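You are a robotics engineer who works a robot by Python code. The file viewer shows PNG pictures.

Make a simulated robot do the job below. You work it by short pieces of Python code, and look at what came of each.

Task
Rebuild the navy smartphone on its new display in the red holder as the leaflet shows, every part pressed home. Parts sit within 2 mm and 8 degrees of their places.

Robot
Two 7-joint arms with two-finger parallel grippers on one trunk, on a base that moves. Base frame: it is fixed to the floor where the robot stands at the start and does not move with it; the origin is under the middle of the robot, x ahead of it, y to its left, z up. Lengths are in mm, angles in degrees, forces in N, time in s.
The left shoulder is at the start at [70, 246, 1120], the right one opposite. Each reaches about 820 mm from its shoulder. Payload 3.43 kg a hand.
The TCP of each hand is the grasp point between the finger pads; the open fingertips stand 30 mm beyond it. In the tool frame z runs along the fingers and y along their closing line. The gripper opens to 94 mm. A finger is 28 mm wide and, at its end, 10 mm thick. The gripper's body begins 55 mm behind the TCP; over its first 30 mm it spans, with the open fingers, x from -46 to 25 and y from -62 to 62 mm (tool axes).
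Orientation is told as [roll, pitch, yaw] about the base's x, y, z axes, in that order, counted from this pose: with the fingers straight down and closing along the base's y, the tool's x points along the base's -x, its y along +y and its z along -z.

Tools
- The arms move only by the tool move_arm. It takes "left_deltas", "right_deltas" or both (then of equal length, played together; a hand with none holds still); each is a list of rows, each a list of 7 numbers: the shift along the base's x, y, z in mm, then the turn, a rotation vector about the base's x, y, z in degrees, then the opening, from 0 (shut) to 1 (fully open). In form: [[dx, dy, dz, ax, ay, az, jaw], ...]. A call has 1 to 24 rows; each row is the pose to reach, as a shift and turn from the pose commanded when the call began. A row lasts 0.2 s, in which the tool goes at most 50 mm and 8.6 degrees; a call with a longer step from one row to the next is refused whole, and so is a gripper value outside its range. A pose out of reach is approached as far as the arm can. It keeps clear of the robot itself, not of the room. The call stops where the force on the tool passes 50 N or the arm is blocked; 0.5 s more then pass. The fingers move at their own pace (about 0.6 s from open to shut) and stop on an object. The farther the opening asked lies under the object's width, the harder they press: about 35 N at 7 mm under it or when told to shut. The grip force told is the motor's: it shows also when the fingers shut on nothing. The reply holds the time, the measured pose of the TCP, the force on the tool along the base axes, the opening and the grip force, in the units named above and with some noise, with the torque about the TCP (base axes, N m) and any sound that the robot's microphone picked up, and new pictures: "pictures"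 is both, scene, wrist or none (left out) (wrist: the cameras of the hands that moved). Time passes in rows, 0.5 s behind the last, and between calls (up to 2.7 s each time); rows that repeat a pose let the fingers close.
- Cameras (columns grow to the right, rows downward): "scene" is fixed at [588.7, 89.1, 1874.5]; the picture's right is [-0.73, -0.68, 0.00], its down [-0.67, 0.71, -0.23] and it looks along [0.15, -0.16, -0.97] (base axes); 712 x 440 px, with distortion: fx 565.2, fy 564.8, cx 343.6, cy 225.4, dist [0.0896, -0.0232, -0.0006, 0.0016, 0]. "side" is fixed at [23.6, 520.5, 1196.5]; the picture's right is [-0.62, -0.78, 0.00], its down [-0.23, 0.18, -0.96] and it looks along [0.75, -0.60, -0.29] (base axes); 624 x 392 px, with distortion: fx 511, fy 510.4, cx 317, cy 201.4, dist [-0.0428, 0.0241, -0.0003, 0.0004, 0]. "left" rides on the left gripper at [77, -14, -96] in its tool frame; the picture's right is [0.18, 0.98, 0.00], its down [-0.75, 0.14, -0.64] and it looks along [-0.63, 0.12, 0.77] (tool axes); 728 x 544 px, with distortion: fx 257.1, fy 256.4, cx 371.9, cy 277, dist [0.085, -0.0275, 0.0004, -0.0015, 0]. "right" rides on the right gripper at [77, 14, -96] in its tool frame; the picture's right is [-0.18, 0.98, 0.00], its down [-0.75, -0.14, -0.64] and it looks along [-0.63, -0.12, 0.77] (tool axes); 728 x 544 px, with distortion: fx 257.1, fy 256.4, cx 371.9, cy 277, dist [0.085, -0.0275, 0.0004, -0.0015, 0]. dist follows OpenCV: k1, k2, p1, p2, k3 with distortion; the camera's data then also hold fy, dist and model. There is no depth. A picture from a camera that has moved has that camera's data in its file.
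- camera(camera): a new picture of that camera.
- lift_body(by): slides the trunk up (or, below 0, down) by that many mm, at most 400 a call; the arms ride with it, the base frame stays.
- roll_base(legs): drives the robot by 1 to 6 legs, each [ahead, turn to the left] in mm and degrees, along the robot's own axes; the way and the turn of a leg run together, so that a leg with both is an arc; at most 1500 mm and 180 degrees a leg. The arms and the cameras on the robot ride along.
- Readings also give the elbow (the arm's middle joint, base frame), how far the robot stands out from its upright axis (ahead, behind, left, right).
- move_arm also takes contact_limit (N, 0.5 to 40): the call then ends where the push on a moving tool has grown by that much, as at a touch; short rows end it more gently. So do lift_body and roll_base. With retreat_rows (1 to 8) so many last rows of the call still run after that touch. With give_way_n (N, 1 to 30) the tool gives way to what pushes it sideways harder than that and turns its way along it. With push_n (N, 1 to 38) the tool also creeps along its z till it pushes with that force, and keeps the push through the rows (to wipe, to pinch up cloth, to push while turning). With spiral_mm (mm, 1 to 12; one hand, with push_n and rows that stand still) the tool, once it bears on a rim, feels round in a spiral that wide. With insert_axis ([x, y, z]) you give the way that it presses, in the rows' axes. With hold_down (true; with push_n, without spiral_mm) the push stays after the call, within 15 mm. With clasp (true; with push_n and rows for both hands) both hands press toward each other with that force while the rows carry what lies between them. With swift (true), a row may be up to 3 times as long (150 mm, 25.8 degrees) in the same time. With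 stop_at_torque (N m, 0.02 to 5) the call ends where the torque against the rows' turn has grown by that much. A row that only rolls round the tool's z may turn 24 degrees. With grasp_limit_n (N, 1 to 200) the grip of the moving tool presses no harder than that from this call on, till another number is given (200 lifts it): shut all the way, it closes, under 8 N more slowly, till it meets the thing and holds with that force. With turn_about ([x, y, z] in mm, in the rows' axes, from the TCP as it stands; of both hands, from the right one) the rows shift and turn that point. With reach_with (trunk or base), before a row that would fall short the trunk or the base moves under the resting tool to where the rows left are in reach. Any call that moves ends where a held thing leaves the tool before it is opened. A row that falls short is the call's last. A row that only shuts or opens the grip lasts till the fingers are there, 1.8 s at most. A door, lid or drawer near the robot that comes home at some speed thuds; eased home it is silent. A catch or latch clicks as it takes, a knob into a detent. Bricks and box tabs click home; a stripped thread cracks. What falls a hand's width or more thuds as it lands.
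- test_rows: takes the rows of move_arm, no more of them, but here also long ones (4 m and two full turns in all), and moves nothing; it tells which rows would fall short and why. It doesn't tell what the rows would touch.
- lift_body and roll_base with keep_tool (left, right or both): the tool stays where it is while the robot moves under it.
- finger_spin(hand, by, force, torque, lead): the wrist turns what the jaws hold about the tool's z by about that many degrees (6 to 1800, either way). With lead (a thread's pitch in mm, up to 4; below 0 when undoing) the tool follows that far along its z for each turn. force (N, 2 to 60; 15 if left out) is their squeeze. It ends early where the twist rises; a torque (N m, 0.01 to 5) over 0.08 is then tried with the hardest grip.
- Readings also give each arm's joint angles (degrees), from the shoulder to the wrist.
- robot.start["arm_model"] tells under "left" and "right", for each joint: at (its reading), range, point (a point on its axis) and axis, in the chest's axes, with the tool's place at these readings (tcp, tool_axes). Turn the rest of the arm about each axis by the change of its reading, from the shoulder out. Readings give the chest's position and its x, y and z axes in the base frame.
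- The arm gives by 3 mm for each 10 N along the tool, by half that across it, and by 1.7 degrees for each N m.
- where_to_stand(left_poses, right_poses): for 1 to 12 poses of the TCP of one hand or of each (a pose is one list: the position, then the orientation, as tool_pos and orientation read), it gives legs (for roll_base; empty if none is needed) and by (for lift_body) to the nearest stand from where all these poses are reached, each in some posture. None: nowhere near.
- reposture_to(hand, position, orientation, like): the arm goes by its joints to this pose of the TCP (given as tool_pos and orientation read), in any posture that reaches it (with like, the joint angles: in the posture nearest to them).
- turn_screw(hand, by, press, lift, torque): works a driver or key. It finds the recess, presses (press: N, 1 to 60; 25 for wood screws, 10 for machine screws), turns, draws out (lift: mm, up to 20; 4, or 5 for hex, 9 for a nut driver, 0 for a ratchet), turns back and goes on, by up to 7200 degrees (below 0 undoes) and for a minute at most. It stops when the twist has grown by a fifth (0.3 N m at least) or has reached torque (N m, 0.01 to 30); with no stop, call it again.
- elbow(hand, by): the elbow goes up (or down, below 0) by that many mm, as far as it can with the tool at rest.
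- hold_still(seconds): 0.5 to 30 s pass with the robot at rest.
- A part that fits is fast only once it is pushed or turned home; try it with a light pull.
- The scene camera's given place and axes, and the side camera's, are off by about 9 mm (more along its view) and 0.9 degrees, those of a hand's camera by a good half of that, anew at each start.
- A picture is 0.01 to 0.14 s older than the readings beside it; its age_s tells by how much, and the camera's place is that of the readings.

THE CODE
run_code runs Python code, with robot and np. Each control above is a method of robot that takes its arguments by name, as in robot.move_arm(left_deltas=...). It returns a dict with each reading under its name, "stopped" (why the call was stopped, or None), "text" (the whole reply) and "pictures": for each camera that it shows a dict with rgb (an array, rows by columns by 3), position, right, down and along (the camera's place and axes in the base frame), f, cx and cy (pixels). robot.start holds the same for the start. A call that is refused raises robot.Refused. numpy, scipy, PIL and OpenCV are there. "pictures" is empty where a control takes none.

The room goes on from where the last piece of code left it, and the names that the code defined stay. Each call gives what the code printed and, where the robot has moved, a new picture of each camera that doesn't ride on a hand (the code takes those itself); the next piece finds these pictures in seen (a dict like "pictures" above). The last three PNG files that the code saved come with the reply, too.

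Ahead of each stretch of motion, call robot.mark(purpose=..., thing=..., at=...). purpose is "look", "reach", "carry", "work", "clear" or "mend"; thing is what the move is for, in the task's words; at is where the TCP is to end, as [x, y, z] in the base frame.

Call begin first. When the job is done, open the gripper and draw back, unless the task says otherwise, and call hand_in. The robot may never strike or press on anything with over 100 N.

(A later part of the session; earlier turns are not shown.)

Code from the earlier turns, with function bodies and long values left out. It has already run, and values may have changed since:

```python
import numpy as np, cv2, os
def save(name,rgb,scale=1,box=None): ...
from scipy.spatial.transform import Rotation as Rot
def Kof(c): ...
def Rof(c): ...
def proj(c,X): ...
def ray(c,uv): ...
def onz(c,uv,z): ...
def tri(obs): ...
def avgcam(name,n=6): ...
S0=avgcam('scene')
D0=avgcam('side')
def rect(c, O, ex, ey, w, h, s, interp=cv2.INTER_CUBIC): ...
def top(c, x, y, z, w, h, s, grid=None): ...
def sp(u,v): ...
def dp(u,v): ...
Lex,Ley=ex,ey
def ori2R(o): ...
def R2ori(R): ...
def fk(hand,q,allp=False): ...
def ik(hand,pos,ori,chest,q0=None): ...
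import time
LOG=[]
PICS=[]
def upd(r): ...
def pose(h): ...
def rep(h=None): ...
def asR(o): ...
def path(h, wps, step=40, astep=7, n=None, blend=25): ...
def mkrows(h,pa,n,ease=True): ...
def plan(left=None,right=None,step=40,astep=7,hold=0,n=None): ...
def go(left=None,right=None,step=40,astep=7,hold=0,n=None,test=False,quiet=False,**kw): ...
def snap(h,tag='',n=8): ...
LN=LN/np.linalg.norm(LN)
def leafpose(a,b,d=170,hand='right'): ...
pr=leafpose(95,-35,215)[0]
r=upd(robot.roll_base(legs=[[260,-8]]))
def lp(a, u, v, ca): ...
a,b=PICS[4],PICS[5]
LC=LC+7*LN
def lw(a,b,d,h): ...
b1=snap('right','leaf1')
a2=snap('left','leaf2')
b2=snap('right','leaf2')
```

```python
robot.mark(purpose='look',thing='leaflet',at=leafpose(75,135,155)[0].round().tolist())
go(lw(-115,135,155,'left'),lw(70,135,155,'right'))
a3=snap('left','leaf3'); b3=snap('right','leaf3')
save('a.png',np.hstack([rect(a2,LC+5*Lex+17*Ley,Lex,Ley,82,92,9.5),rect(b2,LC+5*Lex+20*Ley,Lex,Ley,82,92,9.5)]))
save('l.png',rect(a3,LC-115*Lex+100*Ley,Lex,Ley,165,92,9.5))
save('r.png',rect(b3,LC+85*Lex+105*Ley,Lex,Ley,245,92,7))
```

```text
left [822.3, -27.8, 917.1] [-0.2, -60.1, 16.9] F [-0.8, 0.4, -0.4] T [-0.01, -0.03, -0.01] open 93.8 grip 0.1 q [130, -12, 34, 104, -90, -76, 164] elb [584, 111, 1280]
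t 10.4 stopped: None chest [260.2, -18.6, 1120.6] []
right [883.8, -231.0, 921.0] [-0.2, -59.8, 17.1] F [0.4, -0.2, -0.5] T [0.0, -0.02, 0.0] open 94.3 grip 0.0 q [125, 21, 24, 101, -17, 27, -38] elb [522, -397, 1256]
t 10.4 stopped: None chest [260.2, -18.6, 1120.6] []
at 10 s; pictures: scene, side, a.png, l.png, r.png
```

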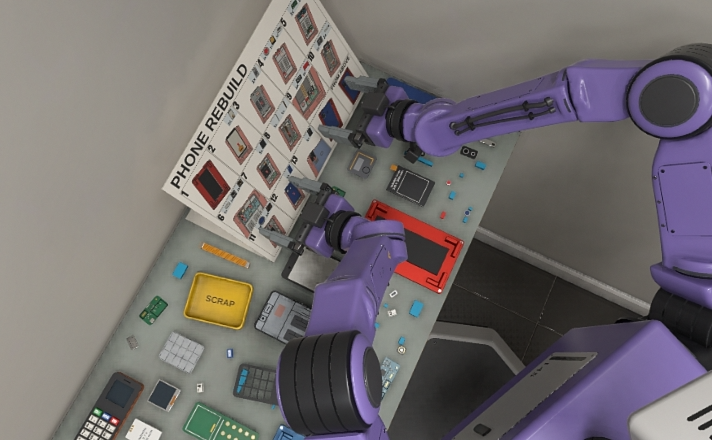

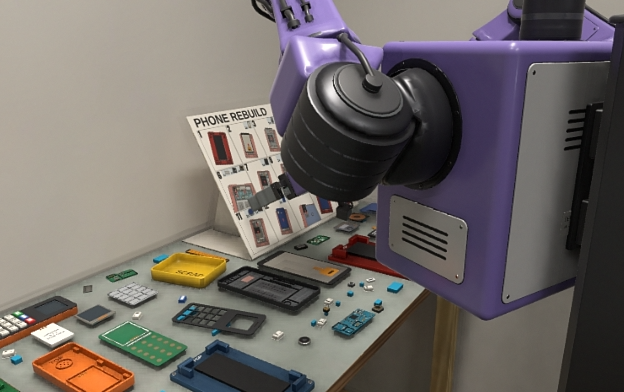

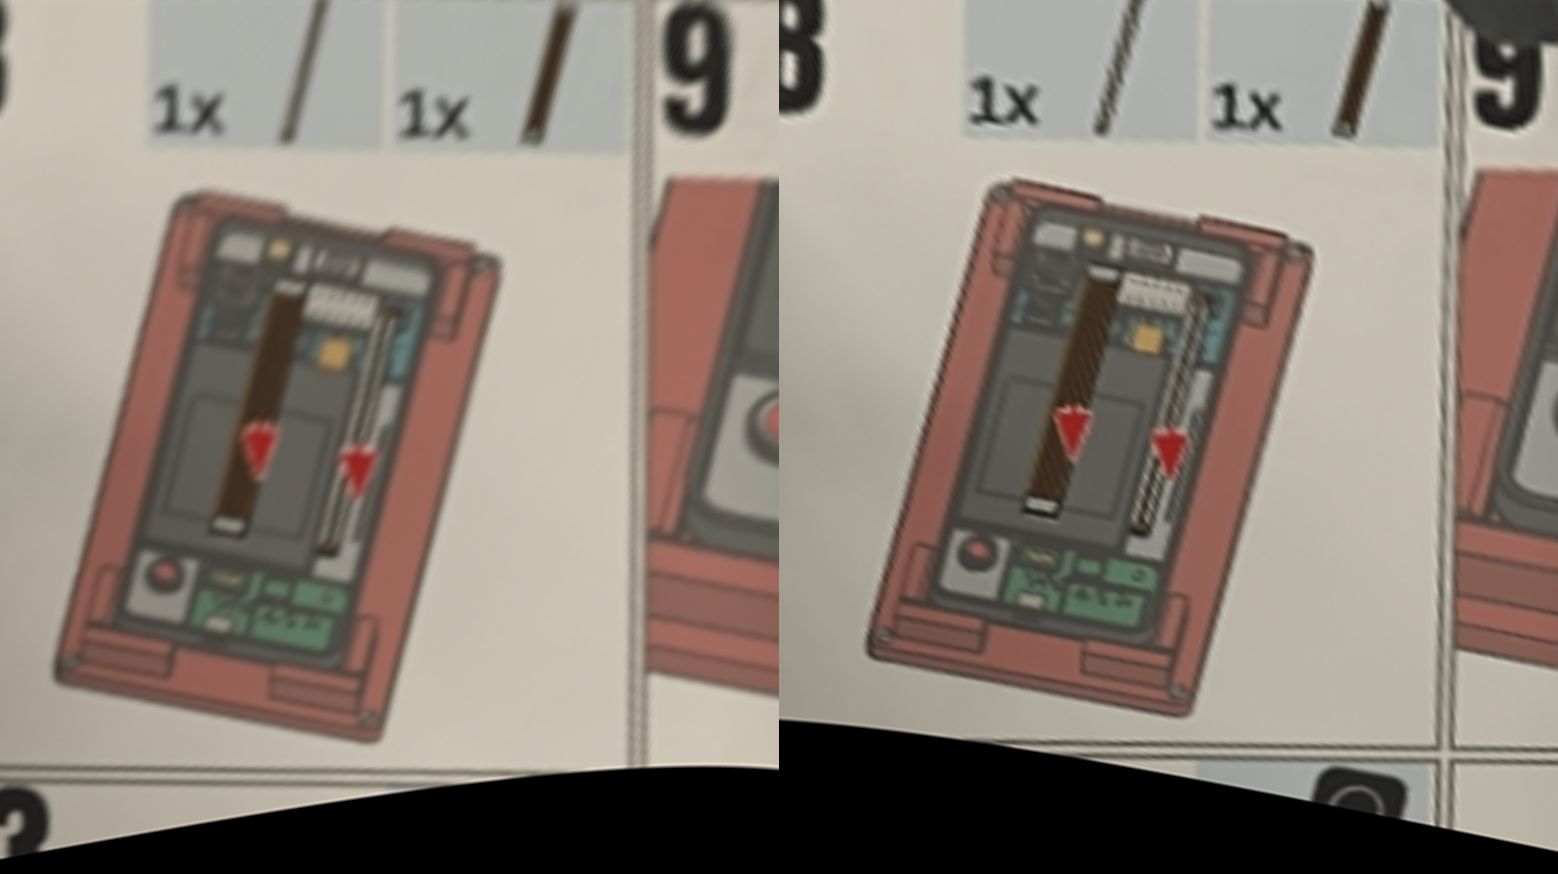

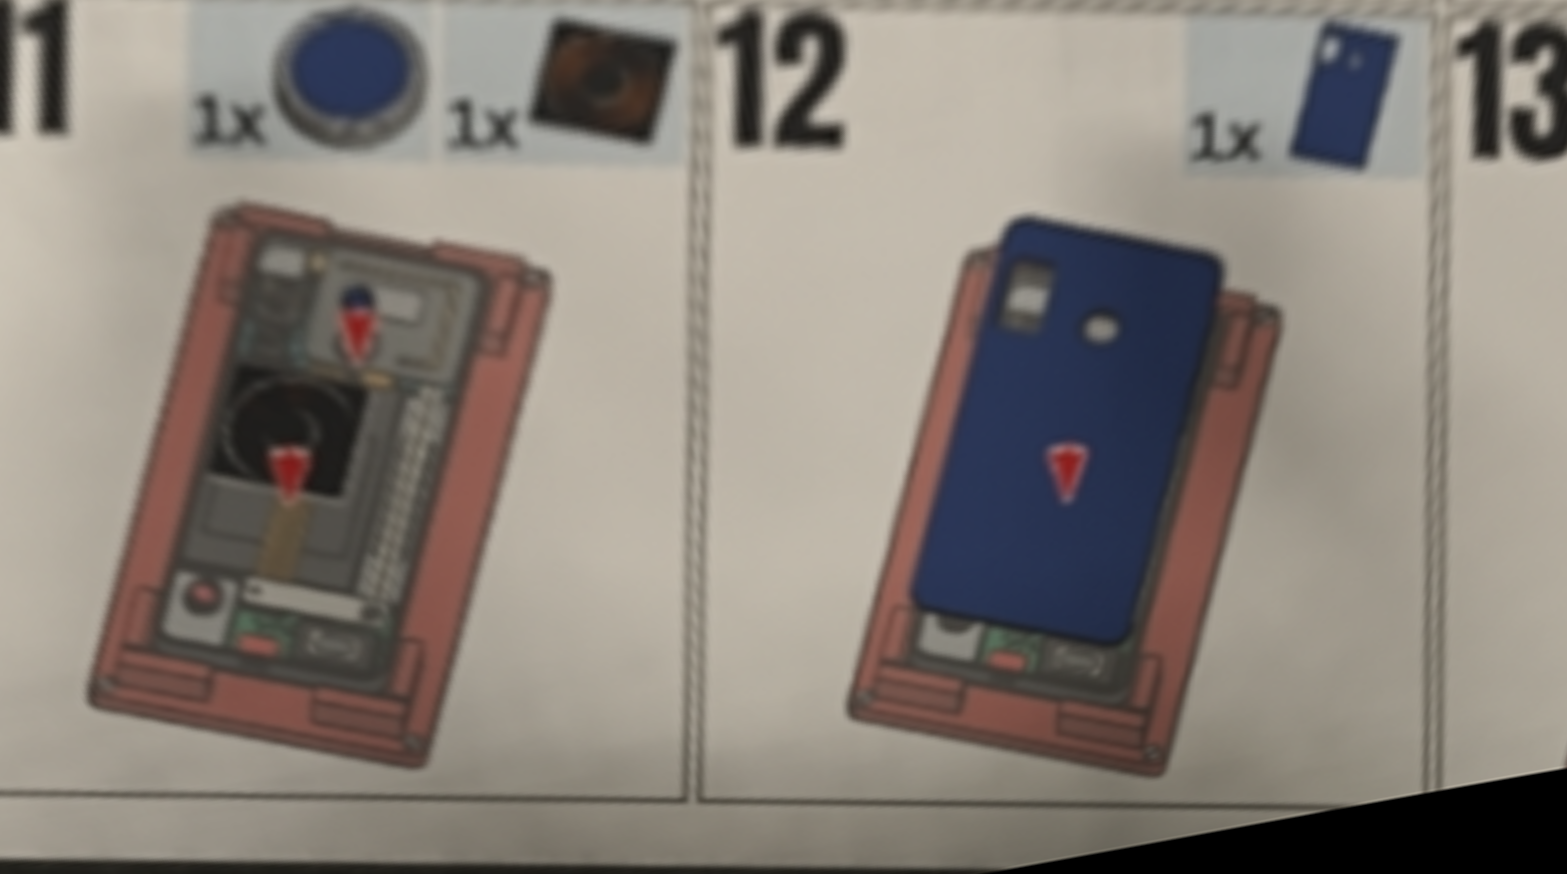

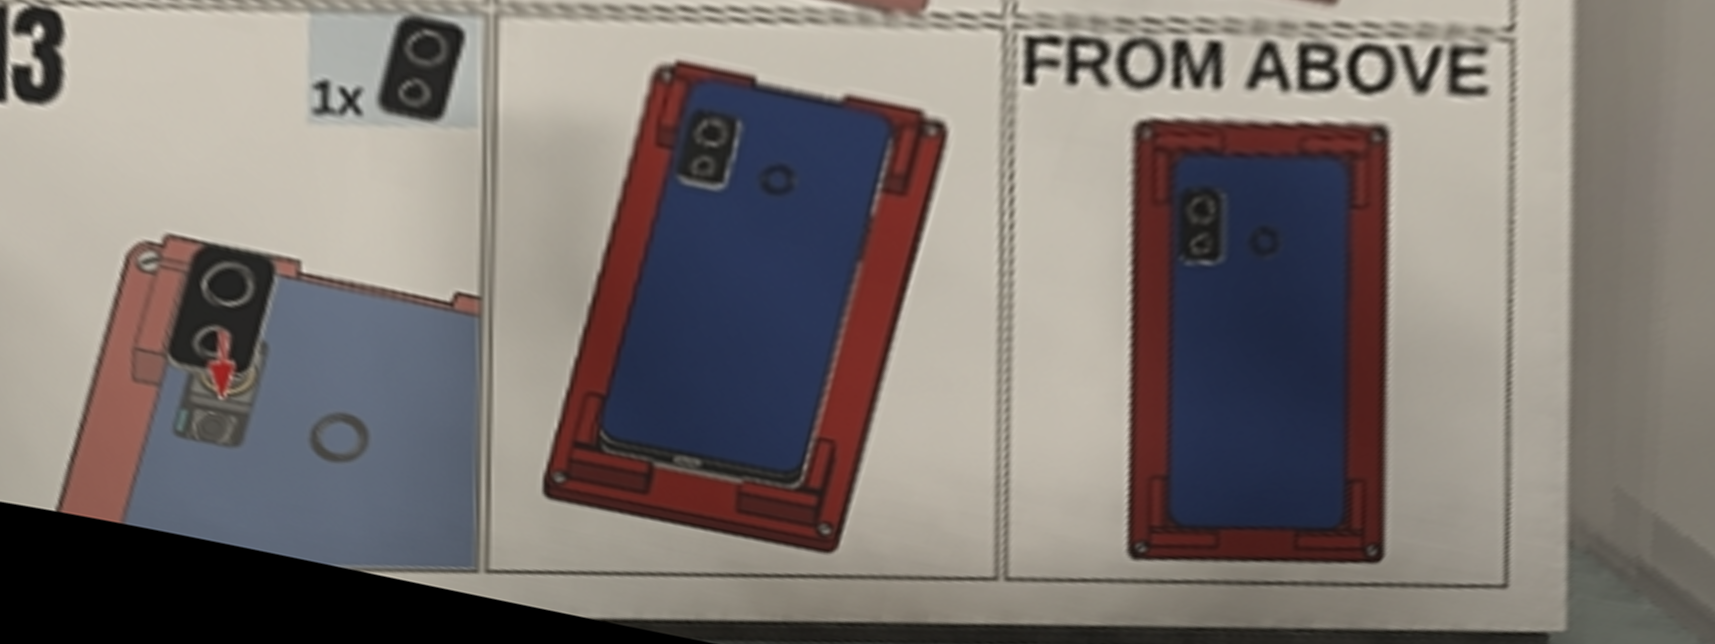

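```python
TH=17.
def uv2(u,v,z): c,s=np.cos(np.radians(TH)),np.sin(np.radians(TH)); return np.array([c*u-s*v,s*u+c*v,z])
def xy2(p): c,s=np.cos(np.radians(TH)),np.sin(np.radians(TH)); p=np.array(p,float); return np.stack([c*p[...,0]+s*p[...,1],-s*p[...,0]+c*p[...,1]]+([p[...,2]] if p.shape[-1]==3 else []),-1)
wl=[([700,0,950],[0,0,17])]; wr=[(uv2(600,-490,950),[0,0,17])]
go(wl,wr,test=True)
robot.mark(purpose='reach',thing='display',at=[700,0,950])
go(wl,wr)
a=snap('left','hov1'); b=snap('right','hov1')
def tv(c,u,v,z,w,h,s,grid=10,ang=None):
    # table-aligned view: up = +u, left = +v
    im=rect(c,uv2(u,v,z),uv2(0,-1,0),uv2(-1,0,0),w,h,s).copy(); H,W=im.shape[:2]
    if grid:
        for gv in np.arange(np.ceil((v-w/2)/grid)*grid,v+w/2,grid):
            x=int(round(W/2-(gv-v)*s-.5)); cv2.line(im,(x,0),(x,8),(255,255,0),1); cv2.putText(im,'%d'%gv,(x-16,20),0,.4,(255,255,0),1)
            for gu in np.arange(np.ceil((u-h/2)/grid)*grid,u+h/2,grid):
                y=int(round(H/2-(gu-u)*s-.5)); cv2.circle(im,(x,y),1,(255,0,255),-1)
        for gu in np.arange(np.ceil((u-h/2)/grid)*grid,u+h/2,grid):
            y=int(round(H/2-(gu-u)*s-.5)); cv2.line(im,(0,y),(8,y),(255,255,0),1); cv2.putText(im,'%d'%gu,(10,y+4),0,.4,(255,255,0),1)
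    return im
save('l.png',tv(a,700,-190,808,480,300,3.3,50)); save('r.png',tv(b,630,-430,808,460,300,3.4,50))
```

```text
{'left_deltas': 11, 'right_deltas': 11} every row is in reach
left [699.5, -0.4, 951.3] [-0.2, 0.2, 17.0] F [-1.0, -0.2, -1.1] T [-0.01, 0.01, 0.0] open 93.8 grip 0.1 q [129, 26, 53, 112, -40, -75, 113] elb [598, 289, 1276]
t 13.1 stopped: None chest [260.1, -18.5, 1120.3] []
right [716.6, -294.5, 950.5] [0.0, -0.2, 16.7] F [-0.2, 0.0, 0.6] T [0.02, 0.02, 0.02] open 94.3 grip 0.1 q [151, -3, 4, 107, 15, -51, -7] elb [460, -277, 1360]
t 13.1 stopped: None chest [260.1, -18.5, 1120.3] []
at 13 s; pictures: scene, side, l.png, r.png
```

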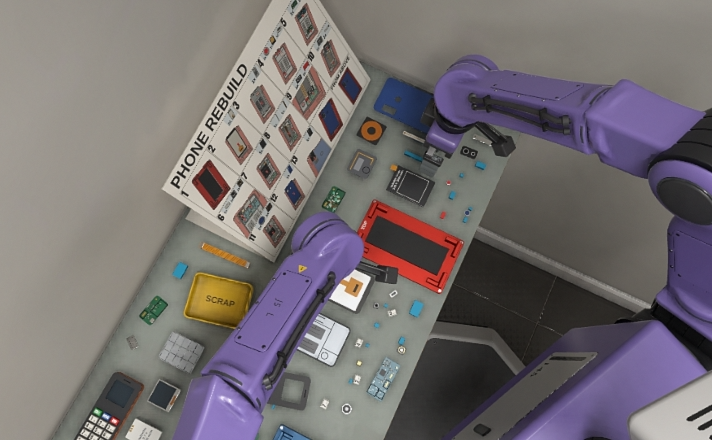

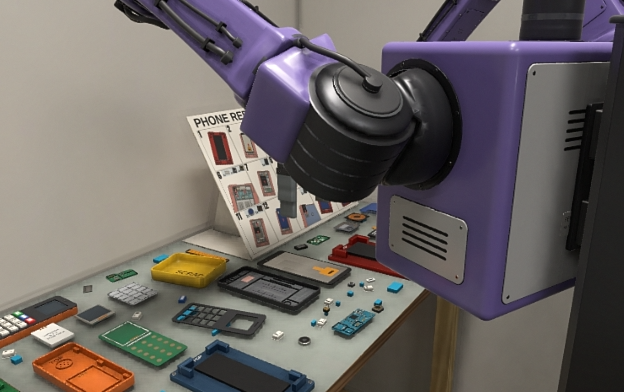

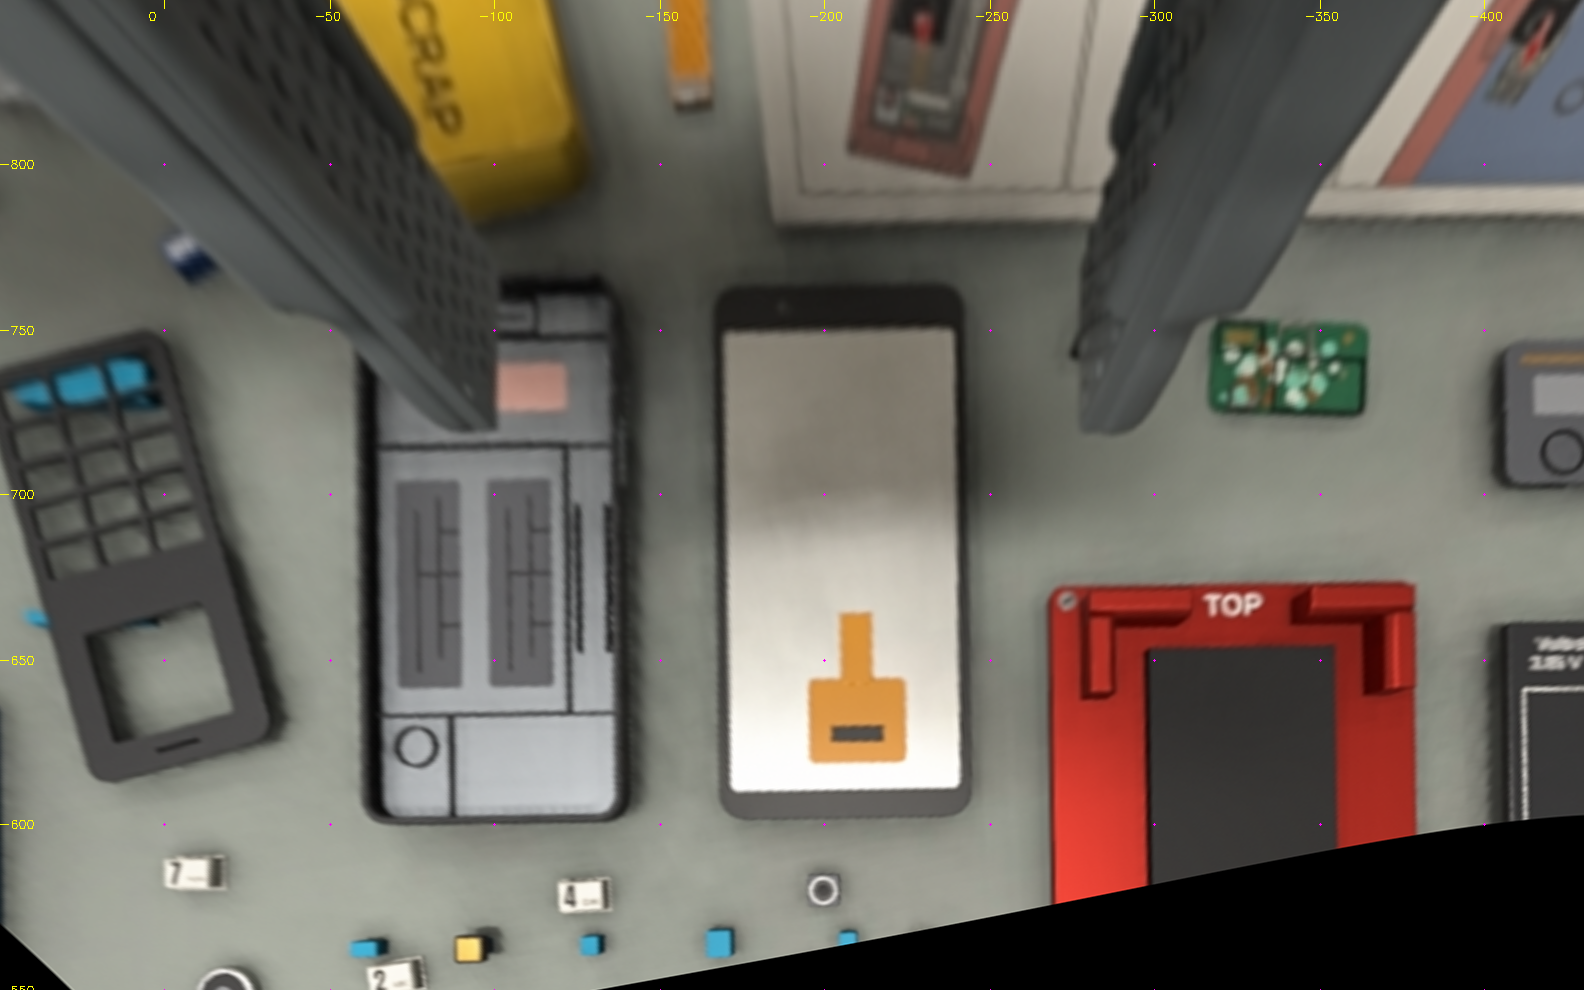

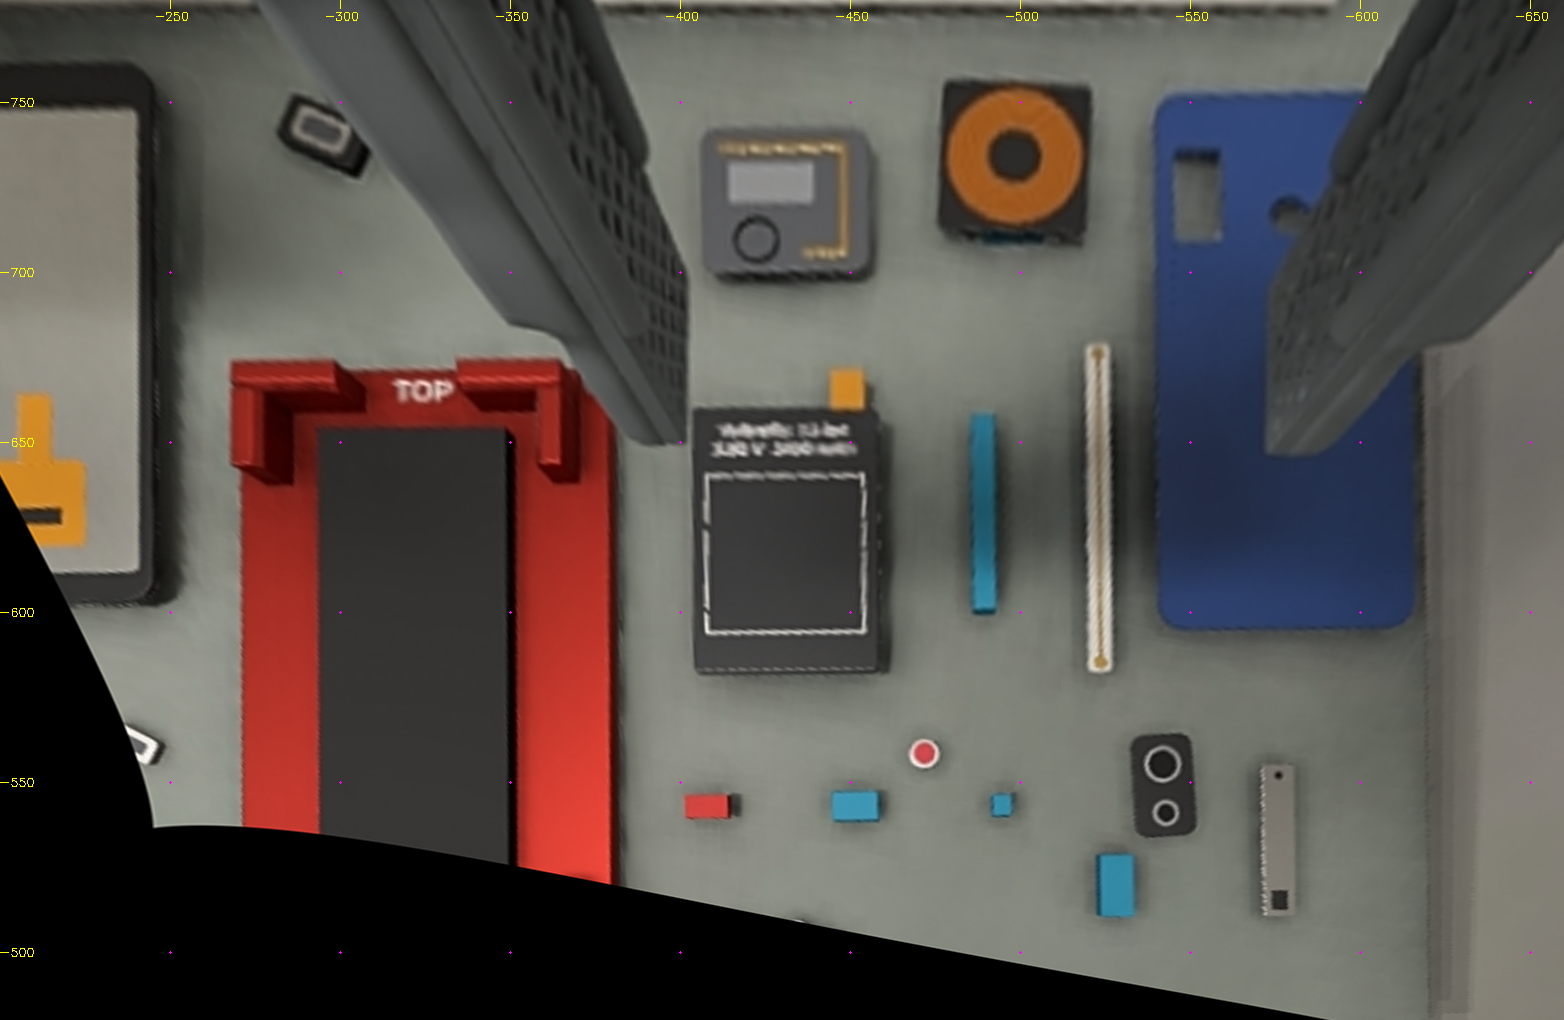

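```python
for c in PICS:
    m=c['tR'].T@(c['position']-c['tp']); Rm=Rof(c)@c['tR']
    print(c['id'],c['hand'],c['tag'],m,np.degrees(Rot.from_matrix(Rm).as_rotvec()))
for l in LOG:
    for h in('left','right'):
        p,T=fk(h,l[h+'_joint angles']); A=np.array(l['chest axes']).T
        pw=A@p+np.array(l['chest position']); Tw=A@T
        print(h,pw-np.array(l[h+'_tool_pos']),np.degrees(Rot.from_matrix(Tw@ori2R(l[h+'_orientation']).T).as_rotvec()),end=' | ')
    print()
```

```text
0 left start [ 77.03 -15.83 -96.16] [ 33.12  27.62 -75.94]
1 right start [ 75.8  15.3 -96.5] [ 28.9   34.89 -96.06]
2 left predrive [ 77.94 -13.36 -96.12] [ 33.28  27.55 -75.96]
3 right predrive [ 77.54  14.59 -96.63] [ 28.95  34.86 -96.01]
4 left leaf0 [ 75.3  -15.19 -98.2 ] [ 33.09  27.52 -76.  ]
5 right leaf0 [ 77.65  16.34 -97.75] [ 28.92  35.1  -96.  ]
6 left leaf1 [ 74.81 -15.13 -97.15] [ 33.14  27.44 -75.94]
7 right leaf1 [ 76.54  13.38 -95.7 ] [ 28.96  34.77 -96.08]
8 left leaf2 [ 75.76 -16.24 -97.52] [ 33.24  27.45 -75.94]
9 right leaf2 [ 77.39  15.88 -95.92] [ 29.14  35.06 -96.02]
10 left leaf3 [ 75.54 -14.7  -98.02] [ 33.14  27.63 -76.01]
11 right leaf3 [ 78.01  14.78 -96.11] [ 29.11  34.79 -96.1 ]
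12 left hov1 [ 77.74 -14.42 -96.88] [ 33.4   27.48 -75.92]
13 right hov1 [ 74.71  15.73 -95.56] [ 29.12  34.88 -95.99]
left [-0.01  1.54 -1.59] [ 0.01 -0.01 -0.07] | right [ 1.27  0.89 -0.31] [-0.01 -0.02  0.05] | 
left [ 0.43 -0.53  1.55] [-0.08  0.1  -0.03] | right [-0.66  0.27  0.86] [-0.11 -0.02 -0.14] | 
left [ 0.54 -0.53  1.71] [-0.1   0.03 -0.03] | right [ 0.54 -1.22  0.22] [0.09 0.09 0.13] | 
left [ 0.15 -1.09  1.02] [-0.03 -0.06  0.05] | right [-0.27 -1.12 -0.05] [-0.02 -0.13 -0.06] | 
left [ 0.54 -0.39  0.74] [ 0.04  0.04 -0.12] | right [-0.93 -0.77 -0.26] [0.   0.   0.18] | 
left [-0.33 -0.72 -0.1 ] [ 0.14  0.03 -0.09] | right [ 0.57  0.67 -0.6 ] [ 0.01 -0.04  0.1 ] |
at 13 s; pictures: none, as the robot has not moved
```

```python
def fkw(l,h):
    p,T=fk(h,l[h+'_joint angles']); A=np.array(l['chest axes']).T
    u,s,vt=np.linalg.svd(A); A=u@vt
    return A@p+np.array(l['chest position']),A@T
ls=[robot.start]+LOG
for h,o in(('left',0),('right',1)):
    for i,l in enumerate(ls):
        c=PICS[2*i+o]; p,T=fkw(l,h)
        print(h,T.T@(c['position']-p),np.degrees(Rot.from_matrix(Rof(c)@T).as_rotvec()))
```

```text
left [ 77.89 -15.63 -98.54] [ 33.3   27.65 -76.01]
left [ 76.84 -14.91 -97.48] [ 33.32  27.48 -75.94]
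left [ 76.98 -14.59 -97.48] [ 33.21  27.6  -76.01]
left [ 76.58 -14.49 -96.51] [ 33.23  27.47 -76.  ]
left [ 76.49 -15.03 -96.92] [ 33.18  27.45 -76.  ]
left [ 76.41 -14.46 -97.93] [ 33.24  27.57 -75.93]
left [ 77.16 -13.7  -97.03] [ 33.29  27.53 -75.79]
right [ 76.72  14.52 -96.66] [ 28.89  34.89 -96.18]
right [ 78.    14.43 -98.12] [ 28.91  34.89 -96.03]
right [ 78.13  15.61 -96.88] [ 29.04  34.97 -96.09]
right [ 76.92  14.94 -95.61] [ 28.9   34.94 -95.98]
right [ 76.84  16.77 -95.62] [ 29.09  34.92 -96.09]
right [ 77.2   15.62 -95.23] [ 28.98  34.95 -96.12]
right [ 75.35  15.38 -96.23] [ 29.06  34.88 -96.1 ]
at 13 s; pictures: none, as the robot has not moved
```

```python
src=r'''
import scipy.sparse as sps, scipy.sparse.linalg as spl
def rv2R(v): return Rot.from_rotvec(np.radians(v)).as_matrix()
def fuse(c,l):
    h=c['hand']; p,T=fkw(l,h); p2=np.array(l[h+'_tool_pos']); T2=ori2R(l[h+'_orientation'])
    T3=Rof(c['raw']).T@MR0[h]; p3=c['raw']['position']-T3@MP0[h]
    c['p0']=.6*p+.2*p2+.2*p3; c['R0']=Rot.from_matrix([T,T2,T3]).mean([.4,.3,.3]).as_matrix(); c['d']=np.zeros(6)
    c['sig']=np.r_[[.45]*3,[.07]*3]
def setcam(c):
    h=c['hand']; c['P']=c['p0']+c['d'][:3]; c['R']=rv2R(c['d'][3:])@c['R0']
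    c['position']=c['P']+c['R']@(MP0[h]+MD[h][:3]); M=rv2R(MD[h][3:])@MR0[h]@c['R'].T
    c['right'],c['down'],c['along']=M
def gray(im): return im.astype(np.float32)
def patch(c,X,e1,e2,w,s):
    n=int(w*s)|1; u,v=np.meshgrid((np.arange(n)-n//2)/s,(np.arange(n)-n//2)/s)
    p=proj(c,(X+u[...,None]*e1+v[...,None]*e2).reshape(-1,3)).reshape(n,n,2).astype(np.float32)
    H,W=c['rgb'].shape[:2]
    if p[...,0].min()<1 or p[...,1].min()<1 or p[...,0].max()>W-2 or p[...,1].max()>H-2: return None,0
    ok=cv2.remap(c['mask'],p[...,0],p[...,1],cv2.INTER_NEAREST).min()>0
    if not ok: return None,0
    res=w/max(1e-3,np.sqrt(abs(np.linalg.det(np.array([p[n//2,-1]-p[n//2,0],p[-1,n//2]-p[0,n//2]])))))
    return cv2.remap(c['rgb'],p[...,0],p[...,1],cv2.INTER_CUBIC).astype(np.float32),res
def handmask(c):
    H,W=c['rgb'].shape[:2]; m=np.full((H,W),255,np.uint8)
    if c['hand'] not in('left','right'): return m
    def hull(pts):
        u=proj(c,c['P']+np.array(pts)@c['R'].T); u=u[u[:,0]>-9e3]
        cv2.fillConvexPoly(m,cv2.convexHull(u.astype(np.int32)),0)
    o=c['open']/2
    for sg in(1,-1):
        hull([(x,sg*y,z) for x in(-15,15) for y,z in((o-1.5,31.5),(o+11.5,31.5),(o+11.5,0),(o+17,-3),(o+17,-50),(o-1.5,-50))])
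    u=proj(c,c['P']+np.array([(-25,-70,-40),(27,-70,-52),(27,0,-52),(27,70,-52),(-25,70,-40)])@c['R'].T)
    cv2.fillPoly(m,[np.r_[u,[[u[-1,0],H],[u[0,0],H]]].astype(np.int32)],0)
    return m
def match(f,c,search=3,s=2.5,minc=.85):
    ref=PICS[f['ref']]; X=f['X']; e1,e2=f['e']; w=f['w']
    n=np.cross(e1,e2); d=ray(ref,f['obs'][f['ref']])[0]; X=ref['position']+d*((X-ref['position'])@n)/(d@n)
    dc=c['position']-X
    if abs(dc@n)/np.linalg.norm(dc)<.35: return None
    A,ra=patch(ref,X,e1,e2,w,s); B,rb=patch(c,X,e1,e2,w+2*search,s)
    if A is None or B is None or rb>w/7: return None
    if rb>ra: A=cv2.GaussianBlur(A,(0,0),max(.3,.6*s*np.sqrt(rb*rb-ra*ra)))
    else: B=cv2.GaussianBlur(B,(0,0),max(.3,.6*s*np.sqrt(ra*ra-rb*rb)))
    M=cv2.matchTemplate(B,A,cv2.TM_CCOEFF_NORMED); j,i=np.unravel_index(M.argmax(),M.shape)
    if M[j,i]<minc or j in(0,M.shape[0]-1) or i in(0,M.shape[1]-1): return None
    g=np.array([M[j,i+1]-M[j,i-1],M[j+1,i]-M[j-1,i]])/2
    hxy=(M[j+1,i+1]+M[j-1,i-1]-M[j+1,i-1]-M[j-1,i+1])/4
    Hh=np.array([[M[j,i+1]+M[j,i-1]-2*M[j,i],hxy],[hxy,M[j+1,i]+M[j-1,i]-2*M[j,i]]])
    ev=np.linalg.eigvalsh(-Hh)
    if ev[0]<=0 or ev[0]<.12*ev[1]: return None
    dd=-np.linalg.solve(Hh,g)
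    if abs(dd).max()>1: return None
    du=(i+dd[0]-(M.shape[1]-1)/2)/s; dv=(j+dd[1]-(M.shape[0]-1)/2)/s
    return proj(c,X+du*e1+dv*e2)[0]
def ba(feats,iters=8,free=None,fixmount=False,fixpts=False,verbose=True,spx=.25):
    fs=[f for f in feats if len(f['obs'])>=2 and (free is None or any(k in free for k in f['obs']))]
    O=[(k,j,*uv) for j,f in enumerate(fs) for k,uv in f['obs'].items() if not(fixpts and free is not None and k not in free)]
    O=np.array(O); ci=O[:,0].astype(int); pj=O[:,1].astype(int); uv=O[:,2:]
    HN=['left','right','scene','side']; hi=np.array([HN.index(c['hand']) for c in PICS])[ci]
    p0=np.array([c['p0'] for c in PICS]);R0_=np.array([c['R0'] for c in PICS]);sig=np.array([c['sig'] for c in PICS])
    if free is not None: sig=sig.copy(); 
    In=np.array([[c['f'],c['fy'],c['cx'],c['cy'],*c['dist']] for c in PICS])[ci]
    mp=np.array([MP0[h] for h in HN]);mr=np.array([MR0[h] for h in HN])
    D=np.array([c['d'] for c in PICS]);Mm=np.array([MD[h] for h in HN]);X=np.array([f['X'] for f in fs])
    def res(D,Mm,X):
        R=rv2R(D[:,3:])@R0_; P=p0+D[:,:3]; Rm=rv2R(Mm[:,3:])@mr
        t=np.einsum('nji,nj->ni',R[ci],X[pj]-P[ci])-(mp+Mm[:,:3])[hi]; q=np.einsum('nij,nj->ni',Rm[hi],t)
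        x=q[:,0]/q[:,2];y=q[:,1]/q[:,2];r2=x*x+y*y;k1,k2,p1,p2=In[:,4:8].T;f=1+k1*r2+k2*r2*r2
        return np.c_[In[:,0]*(x*f+2*p1*x*y+p2*(r2+2*x*x))+In[:,2],In[:,1]*(y*f+p1*(r2+2*y*y)+2*p2*x*y)+In[:,3]]-uv
    nC=len(PICS)*6;nM=24;N=nC+nM+3*len(fs);n=len(O)
    msig=np.array([[5,5,5,.6,.6,.6]]*2+[[1e-4]*6]*2)
    X0=np.array([f.get('X0',f['X']) for f in fs]); xs=np.array([f.get('xs',[50,50,50]) for f in fs])
    for it in range(iters):
        r=res(D,Mm,X); e=np.linalg.norm(r,axis=1)/spx; w=1/spx/np.sqrt(1+(e/(2 if it>1 else 8))**2)
        rows=[];cols=[];vals=[]
        for k in range(15):
            D2,M2,X2=D.copy(),Mm.copy(),X.copy()
            if k<6: D2[:,k]+=1e-3; col=ci*6+k
            elif k<12: M2[:,k-6]+=1e-3; col=nC+hi*6+k-6
            else: X2[:,k-12]+=1e-3; col=nC+nM+pj*3+k-12
            J=(res(D2,M2,X2)-r)/1e-3*w[:,None]
            for a in(0,1): rows.append(np.arange(n)*2+a);cols.append(col);vals.append(J[:,a])
        J=sps.csr_matrix((np.concatenate(vals),(np.concatenate(rows),np.concatenate(cols))),shape=(2*n,N))
        pw=1/np.r_[sig.ravel(),msig.ravel(),xs.ravel()]**2; pv=np.r_[D.ravel(),(Mm-MPR).ravel(),(X-X0).ravel()]
        A=(J.T@J+sps.diags(pw)); b=-(J.T@(r*w[:,None]).ravel()+pw*pv)
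        if EXTRA:
            Ae,be=EXTRA(fs,Mm,X,nC,nM,N); A=A+Ae; b=b+be
        fr=np.ones(N,bool)
        if free is not None: fr[:nC]=np.repeat([k in free for k in range(len(PICS))],6)
        if fixmount: fr[nC:nC+nM]=False
        if fixpts: fr[nC+nM:]=False
        A=A.tocsr()[fr][:,fr].tocsc(); dx=np.zeros(N); dx[fr]=spl.spsolve(A,b[fr])
        D=D+dx[:nC].reshape(-1,6);Mm=Mm+dx[nC:nC+nM].reshape(-1,6);X=X+dx[nC+nM:].reshape(-1,3)
    r=res(D,Mm,X); e=np.linalg.norm(r,axis=1)
    for h,m in zip(HN,Mm): MD[h]=m
    for c,d in zip(PICS,D): c['d']=d; setcam(c)
    for f,x in zip(fs,X): f['X']=x; f['err']={}
    for k,j,ee in zip(ci,pj,e): fs[j]['err'][k]=ee
    if verbose:
        print('pts',len(fs),'obs',n,'median px %.2f'%np.median(e),'mount L',MD['left'],'R',MD['right'])
        if verbose>1:
            for c in PICS:
                m=ci==c['id']
                if m.any() and (free is None or c['id'] in free): print(c['id'],c['hand'],c['tag'],m.sum(),'%.2f'%np.median(e[m]),c['d'])
def prune(feats,t=1.):
    for f in feats:
        for k,e in list(f.get('err',{}).items()):
            if e>t and k!=f['ref']: f['obs'].pop(k,None)
def seed(c,O,e1,e2,w,h,s=2.5,n=80,pw=14,dist=9,kind='t'):
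    im=rect(c,O,e1,e2,w,h,s); g=cv2.cvtColor(im,cv2.COLOR_RGB2GRAY)
    cm=dict(c); cm['rgb']=c['mask']; m=cv2.erode(rect(cm,O,e1,e2,w,h,s,cv2.INTER_NEAREST),np.ones((int(pw*s)+4,)*2,np.uint8))
    pts=cv2.goodFeaturesToTrack(g,n,.02,dist*s,mask=m,blockSize=int(pw*s*.6)|1); out=[]
    if pts is None: return out
    for u,v in pts[:,0]:
        X=np.array(O)+(u-g.shape[1]/2+.5)/s*np.array(e1)+(v-g.shape[0]/2+.5)/s*np.array(e2)
        out.append(dict(X=X,X0=X.copy(),e=(np.array(e1,float),np.array(e2,float)),w=pw,ref=c['id'],obs={c['id']:proj(c,X)[0]},kind=kind))
    return out
def track(feats,ids,search=3,minc=.85):
    for f in feats:
        for k in ids:
            if k==f['ref']: continue
            m=match(f,PICS[k],search,minc=minc)
            if m is not None: f['obs'][k]=m
            else: f['obs'].pop(k,None)
'''
exec(src); EXTRA=None
MP0={'left':np.array([76.8,-14.7,-97.]),'right':np.array([76.8,14.9,-96.4]),'scene':np.zeros(3),'side':np.zeros(3)}
MR0={h:Rot.from_matrix([Rof(c)@c['tR'] for c in PICS if c['hand']==h]).mean().as_matrix() for h in('left','right')}; MR0['scene']=MR0['side']=np.eye(3)
MD={h:np.zeros(6) for h in MP0}; MPR=np.zeros((4,6))
for i,l in enumerate(ls):
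    for o in(0,1):
        c=PICS[2*i+o]; c['raw']={k:np.array(c[k]) for k in('position','right','down','along')}; fuse(c,l); setcam(c); c['mask']=handmask(c)
for c,h in((S0,'scene'),(D0,'side')):
    c['hand']=h;c['tag']='start';c['id']=len(PICS);c['p0']=c['position'].copy();c['R0']=Rof(c).T;c['d']=np.zeros(6);c['sig']=np.r_[[9.]*3,[.9]*3];PICS.append(c);setcam(c);c['mask']=handmask(c)
t0=time.time()
FL=[]
for k,a_,b_ in[(6,-110,-75),(7,100,-75),(8,-110,15),(9,100,15),(10,-110,100),(11,100,100)]:
    FL+=seed(PICS[k],LC+a_*Lex+b_*Ley,Lex,Ley,220,100,n=45,pw=18,dist=12,kind='leaf')
track(FL,range(0,16),search=11,minc=.8); print(time.time()-t0)
ba(FL,verbose=2); prune(FL,1.5); track(FL,range(0,16),search=3); ba(FL); prune(FL,1); ba(FL,verbose=2)
X=np.array([f['X'] for f in FL if len(f['obs'])>=4]); m=X.mean(0); u,s,vt=np.linalg.svd(X-m); print(len(X),m,vt[2],np.std((X-m)@vt[2]))
save('m.png',np.hstack([(PICS[k]['rgb']*(0.5+PICS[k]['mask'][...,None]/510)).astype(np.uint8) for k in(12,13)]))
```

```text
17.757527589797974
pts 189 obs 901 median px 0.08 mount L [ 6.31  1.2  -3.61  0.01 -0.24  0.13] R [ 5.82 -4.94 -8.03  0.18 -0.17  0.46]
0 left start 84 0.12 [-0.14 -0.23 -0.12 -0.05  0.01 -0.05]
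1 right start 22 0.10 [-0.12 -0.   -0.02  0.02  0.02  0.01]
2 left predrive 68 0.07 [-0.15  0.13  0.12 -0.04 -0.01  0.01]
3 right predrive 146 0.10 [ 0.08 -0.26 -0.15 -0.04  0.03 -0.04]
4 left leaf0 39 0.04 [-0.12 -0.27  0.1  -0.01  0.   -0.  ]
5 right leaf0 36 0.06 [ 0.12  0.13  0.05 -0.02 -0.01 -0.02]
6 left leaf1 33 0.06 [ 0.07  0.18 -0.34  0.03  0.01  0.02]
7 right leaf1 40 0.10 [ 0.15 -0.08  0.05 -0.01 -0.02  0.01]
8 left leaf2 54 0.06 [-0.23  0.1   0.01  0.    0.01  0.02]
9 right leaf2 54 0.07 [-0.02  0.25 -0.09  0.07  0.04 -0.02]
10 left leaf3 51 0.04 [ 0.19 -0.07  0.05 -0.01 -0.01  0.  ]
11 right leaf3 47 0.06 [ 0.08 -0.44  0.11  0.   -0.04 -0.01]
12 left hov1 27 0.08 [ 0.2   0.15  0.03  0.03 -0.02  0.  ]
13 right hov1 19 0.08 [-0.15  0.43  0.3   0.05 -0.01  0.05]
14 scene start 138 0.11 [ 2.32 -2.97 -8.87  0.05  0.35  1.01]
15 side start 43 0.08 [ 4.39  1.93  0.33  0.34 -0.01 -0.53]
pts 188 obs 1084 median px 0.06 mount L [ 6.18  0.97 -3.76 -0.   -0.23  0.13] R [ 5.75 -5.22 -8.03  0.19 -0.2   0.45]
pts 188 obs 1084 median px 0.06 mount L [ 6.18  0.97 -3.76 -0.   -0.23  0.13] R [ 5.75 -5.22 -8.03  0.19 -0.2   0.45]
0 left start 82 0.11 [-0.13 -0.21 -0.06 -0.03  0.   -0.06]
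1 right start 29 0.08 [-0.19 -0.09 -0.04  0.02  0.03 -0.  ]
2 left predrive 80 0.07 [-0.12  0.12  0.15 -0.04 -0.01  0.02]
3 right predrive 158 0.06 [ 0.03 -0.44 -0.14 -0.04  0.03 -0.05]
4 left leaf0 46 0.04 [-0.09 -0.25  0.08 -0.02  0.01 -0.01]
5 right leaf0 47 0.05 [ 0.14  0.15 -0.03 -0.01 -0.01 -0.02]
6 left leaf1 37 0.07 [ 0.11  0.18 -0.37  0.02  0.02  0.02]
7 right leaf1 47 0.05 [ 0.23 -0.03  0.04 -0.   -0.01  0.05]
8 left leaf2 74 0.05 [-0.25  0.09 -0.02  0.02 -0.03  0.01]
9 right leaf2 74 0.05 [-0.11  0.3  -0.04  0.06  0.05 -0.03]
10 left leaf3 68 0.05 [ 0.2  -0.04  0.08 -0.03 -0.   -0.01]
11 right leaf3 68 0.05 [ 0.05 -0.44  0.15  0.   -0.07 -0.01]
12 left hov1 40 0.07 [ 0.17  0.11  0.05  0.03 -0.01 -0.01]
13 right hov1 24 0.06 [-0.09  0.58  0.24  0.03 -0.01  0.05]
14 scene start 168 0.10 [ 2.75 -2.9  -8.89  0.03  0.37  0.99]
15 side start 42 0.07 [ 3.21  0.94  0.24  0.33 -0.03 -0.46]
160 [ 936.12 -118.53  938.54] [ 0.82  0.26 -0.5 ] 0.11131541094700727
at 13 s; pictures: m.png
```

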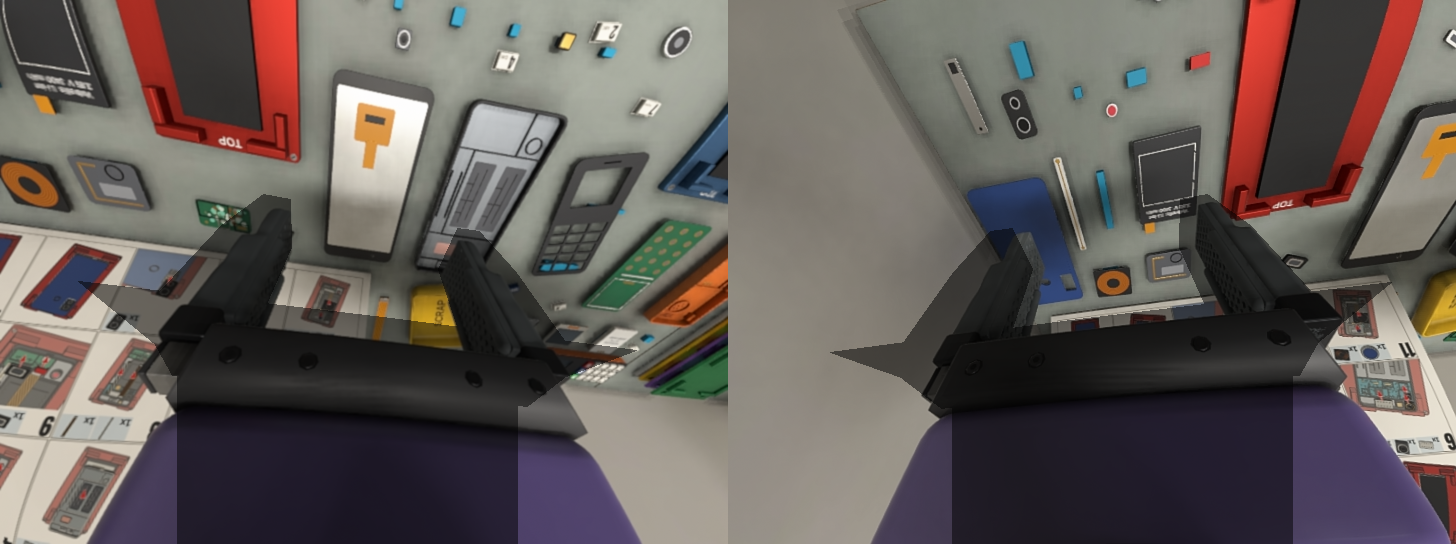

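```python
EU,EV=uv2(0,-1,0),uv2(-1,0,0)
for c in PICS: c['mask']=handmask(c)
FT=[]
for k,u,v,w,h in[(12,690,-170,460,220),(13,630,-440,380,280),(0,560,-100,560,180),(1,540,-300,500,140)]:
    FT+=seed(PICS[k],uv2(u,v,808),EU,EV,w,h,n=70,pw=18,dist=12,kind='t')
ids=[0,1,2,12,13,14,15]
track(FT,ids,search=8,minc=.85); ba(FL+FT); prune(FT,1); track(FT,ids,search=3,minc=.88); ba(FL+FT); prune(FT,.5); ba(FL+FT,verbose=1)
def fingers(c,o=None,col=(0,255,0),sc=6,box=None):
    o=(c['open'] if o is None else o)/2; ims=[]
    for sg in(-1,1):
        pts=np.array([(14,sg*o,0),(14,sg*o,30),(14,sg*(o+10),30),(14,sg*(o+10),5),(14,sg*(o+10),30),(-14,sg*(o+10),30),(-14,sg*o,30),(14,sg*o,30),(-14,sg*o,30),(-14,sg*o,0)])
        u=proj(c,c['P']+pts@c['R'].T); cx,cy=u[[1,2,5,6]].mean(0).astype(int); x0,y0=cx-50,cy-35
        im=cv2.resize(c['rgb'][y0:y0+90,x0:x0+100],None,fx=sc,fy=sc,interpolation=cv2.INTER_CUBIC)
        im=(255*(im/255.)**.6).astype(np.uint8)
        cv2.polylines(im,[np.round((u-[x0,y0]+.5)*sc-.5).astype(np.int32)],False,col,1); ims.append(im)
    return np.hstack(ims)
save('f.png',np.vstack([fingers(PICS[2]),fingers(PICS[3])]))
im=tv(PICS[14],640,-270,808,760,340,2.1,None)
for f in FT:
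    if len(f['obs'])>=3:
        u,v,z=xy2(f['X']); x,y=int(798-(v+270)*2.1),int(357-(u-640)*2.1); cv2.circle(im,(x,y),2,(255,0,255),-1); cv2.putText(im,'%.1f'%(z-800),(x+2,y),0,.4,(0,0,0),3); cv2.putText(im,'%.1f'%(z-800),(x+2,y),0,.4,(255,255,0),1)
save('t.png',im)
```

```text
pts 303 obs 1406 median px 0.07 mount L [ 6.29 -1.17 -4.03 -0.03 -0.22  0.15] R [ 5.93 -7.01 -8.33  0.19 -0.16  0.47]
pts 288 obs 1349 median px 0.07 mount L [ 6.26 -1.11 -3.95 -0.03 -0.22  0.15] R [ 5.9  -7.   -8.26  0.2  -0.16  0.47]
pts 284 obs 1325 median px 0.07 mount L [ 6.24 -0.99 -3.9  -0.02 -0.21  0.15] R [ 5.83 -6.94 -8.27  0.19 -0.16  0.47]
at 13 s; pictures: f.png, t.png
```

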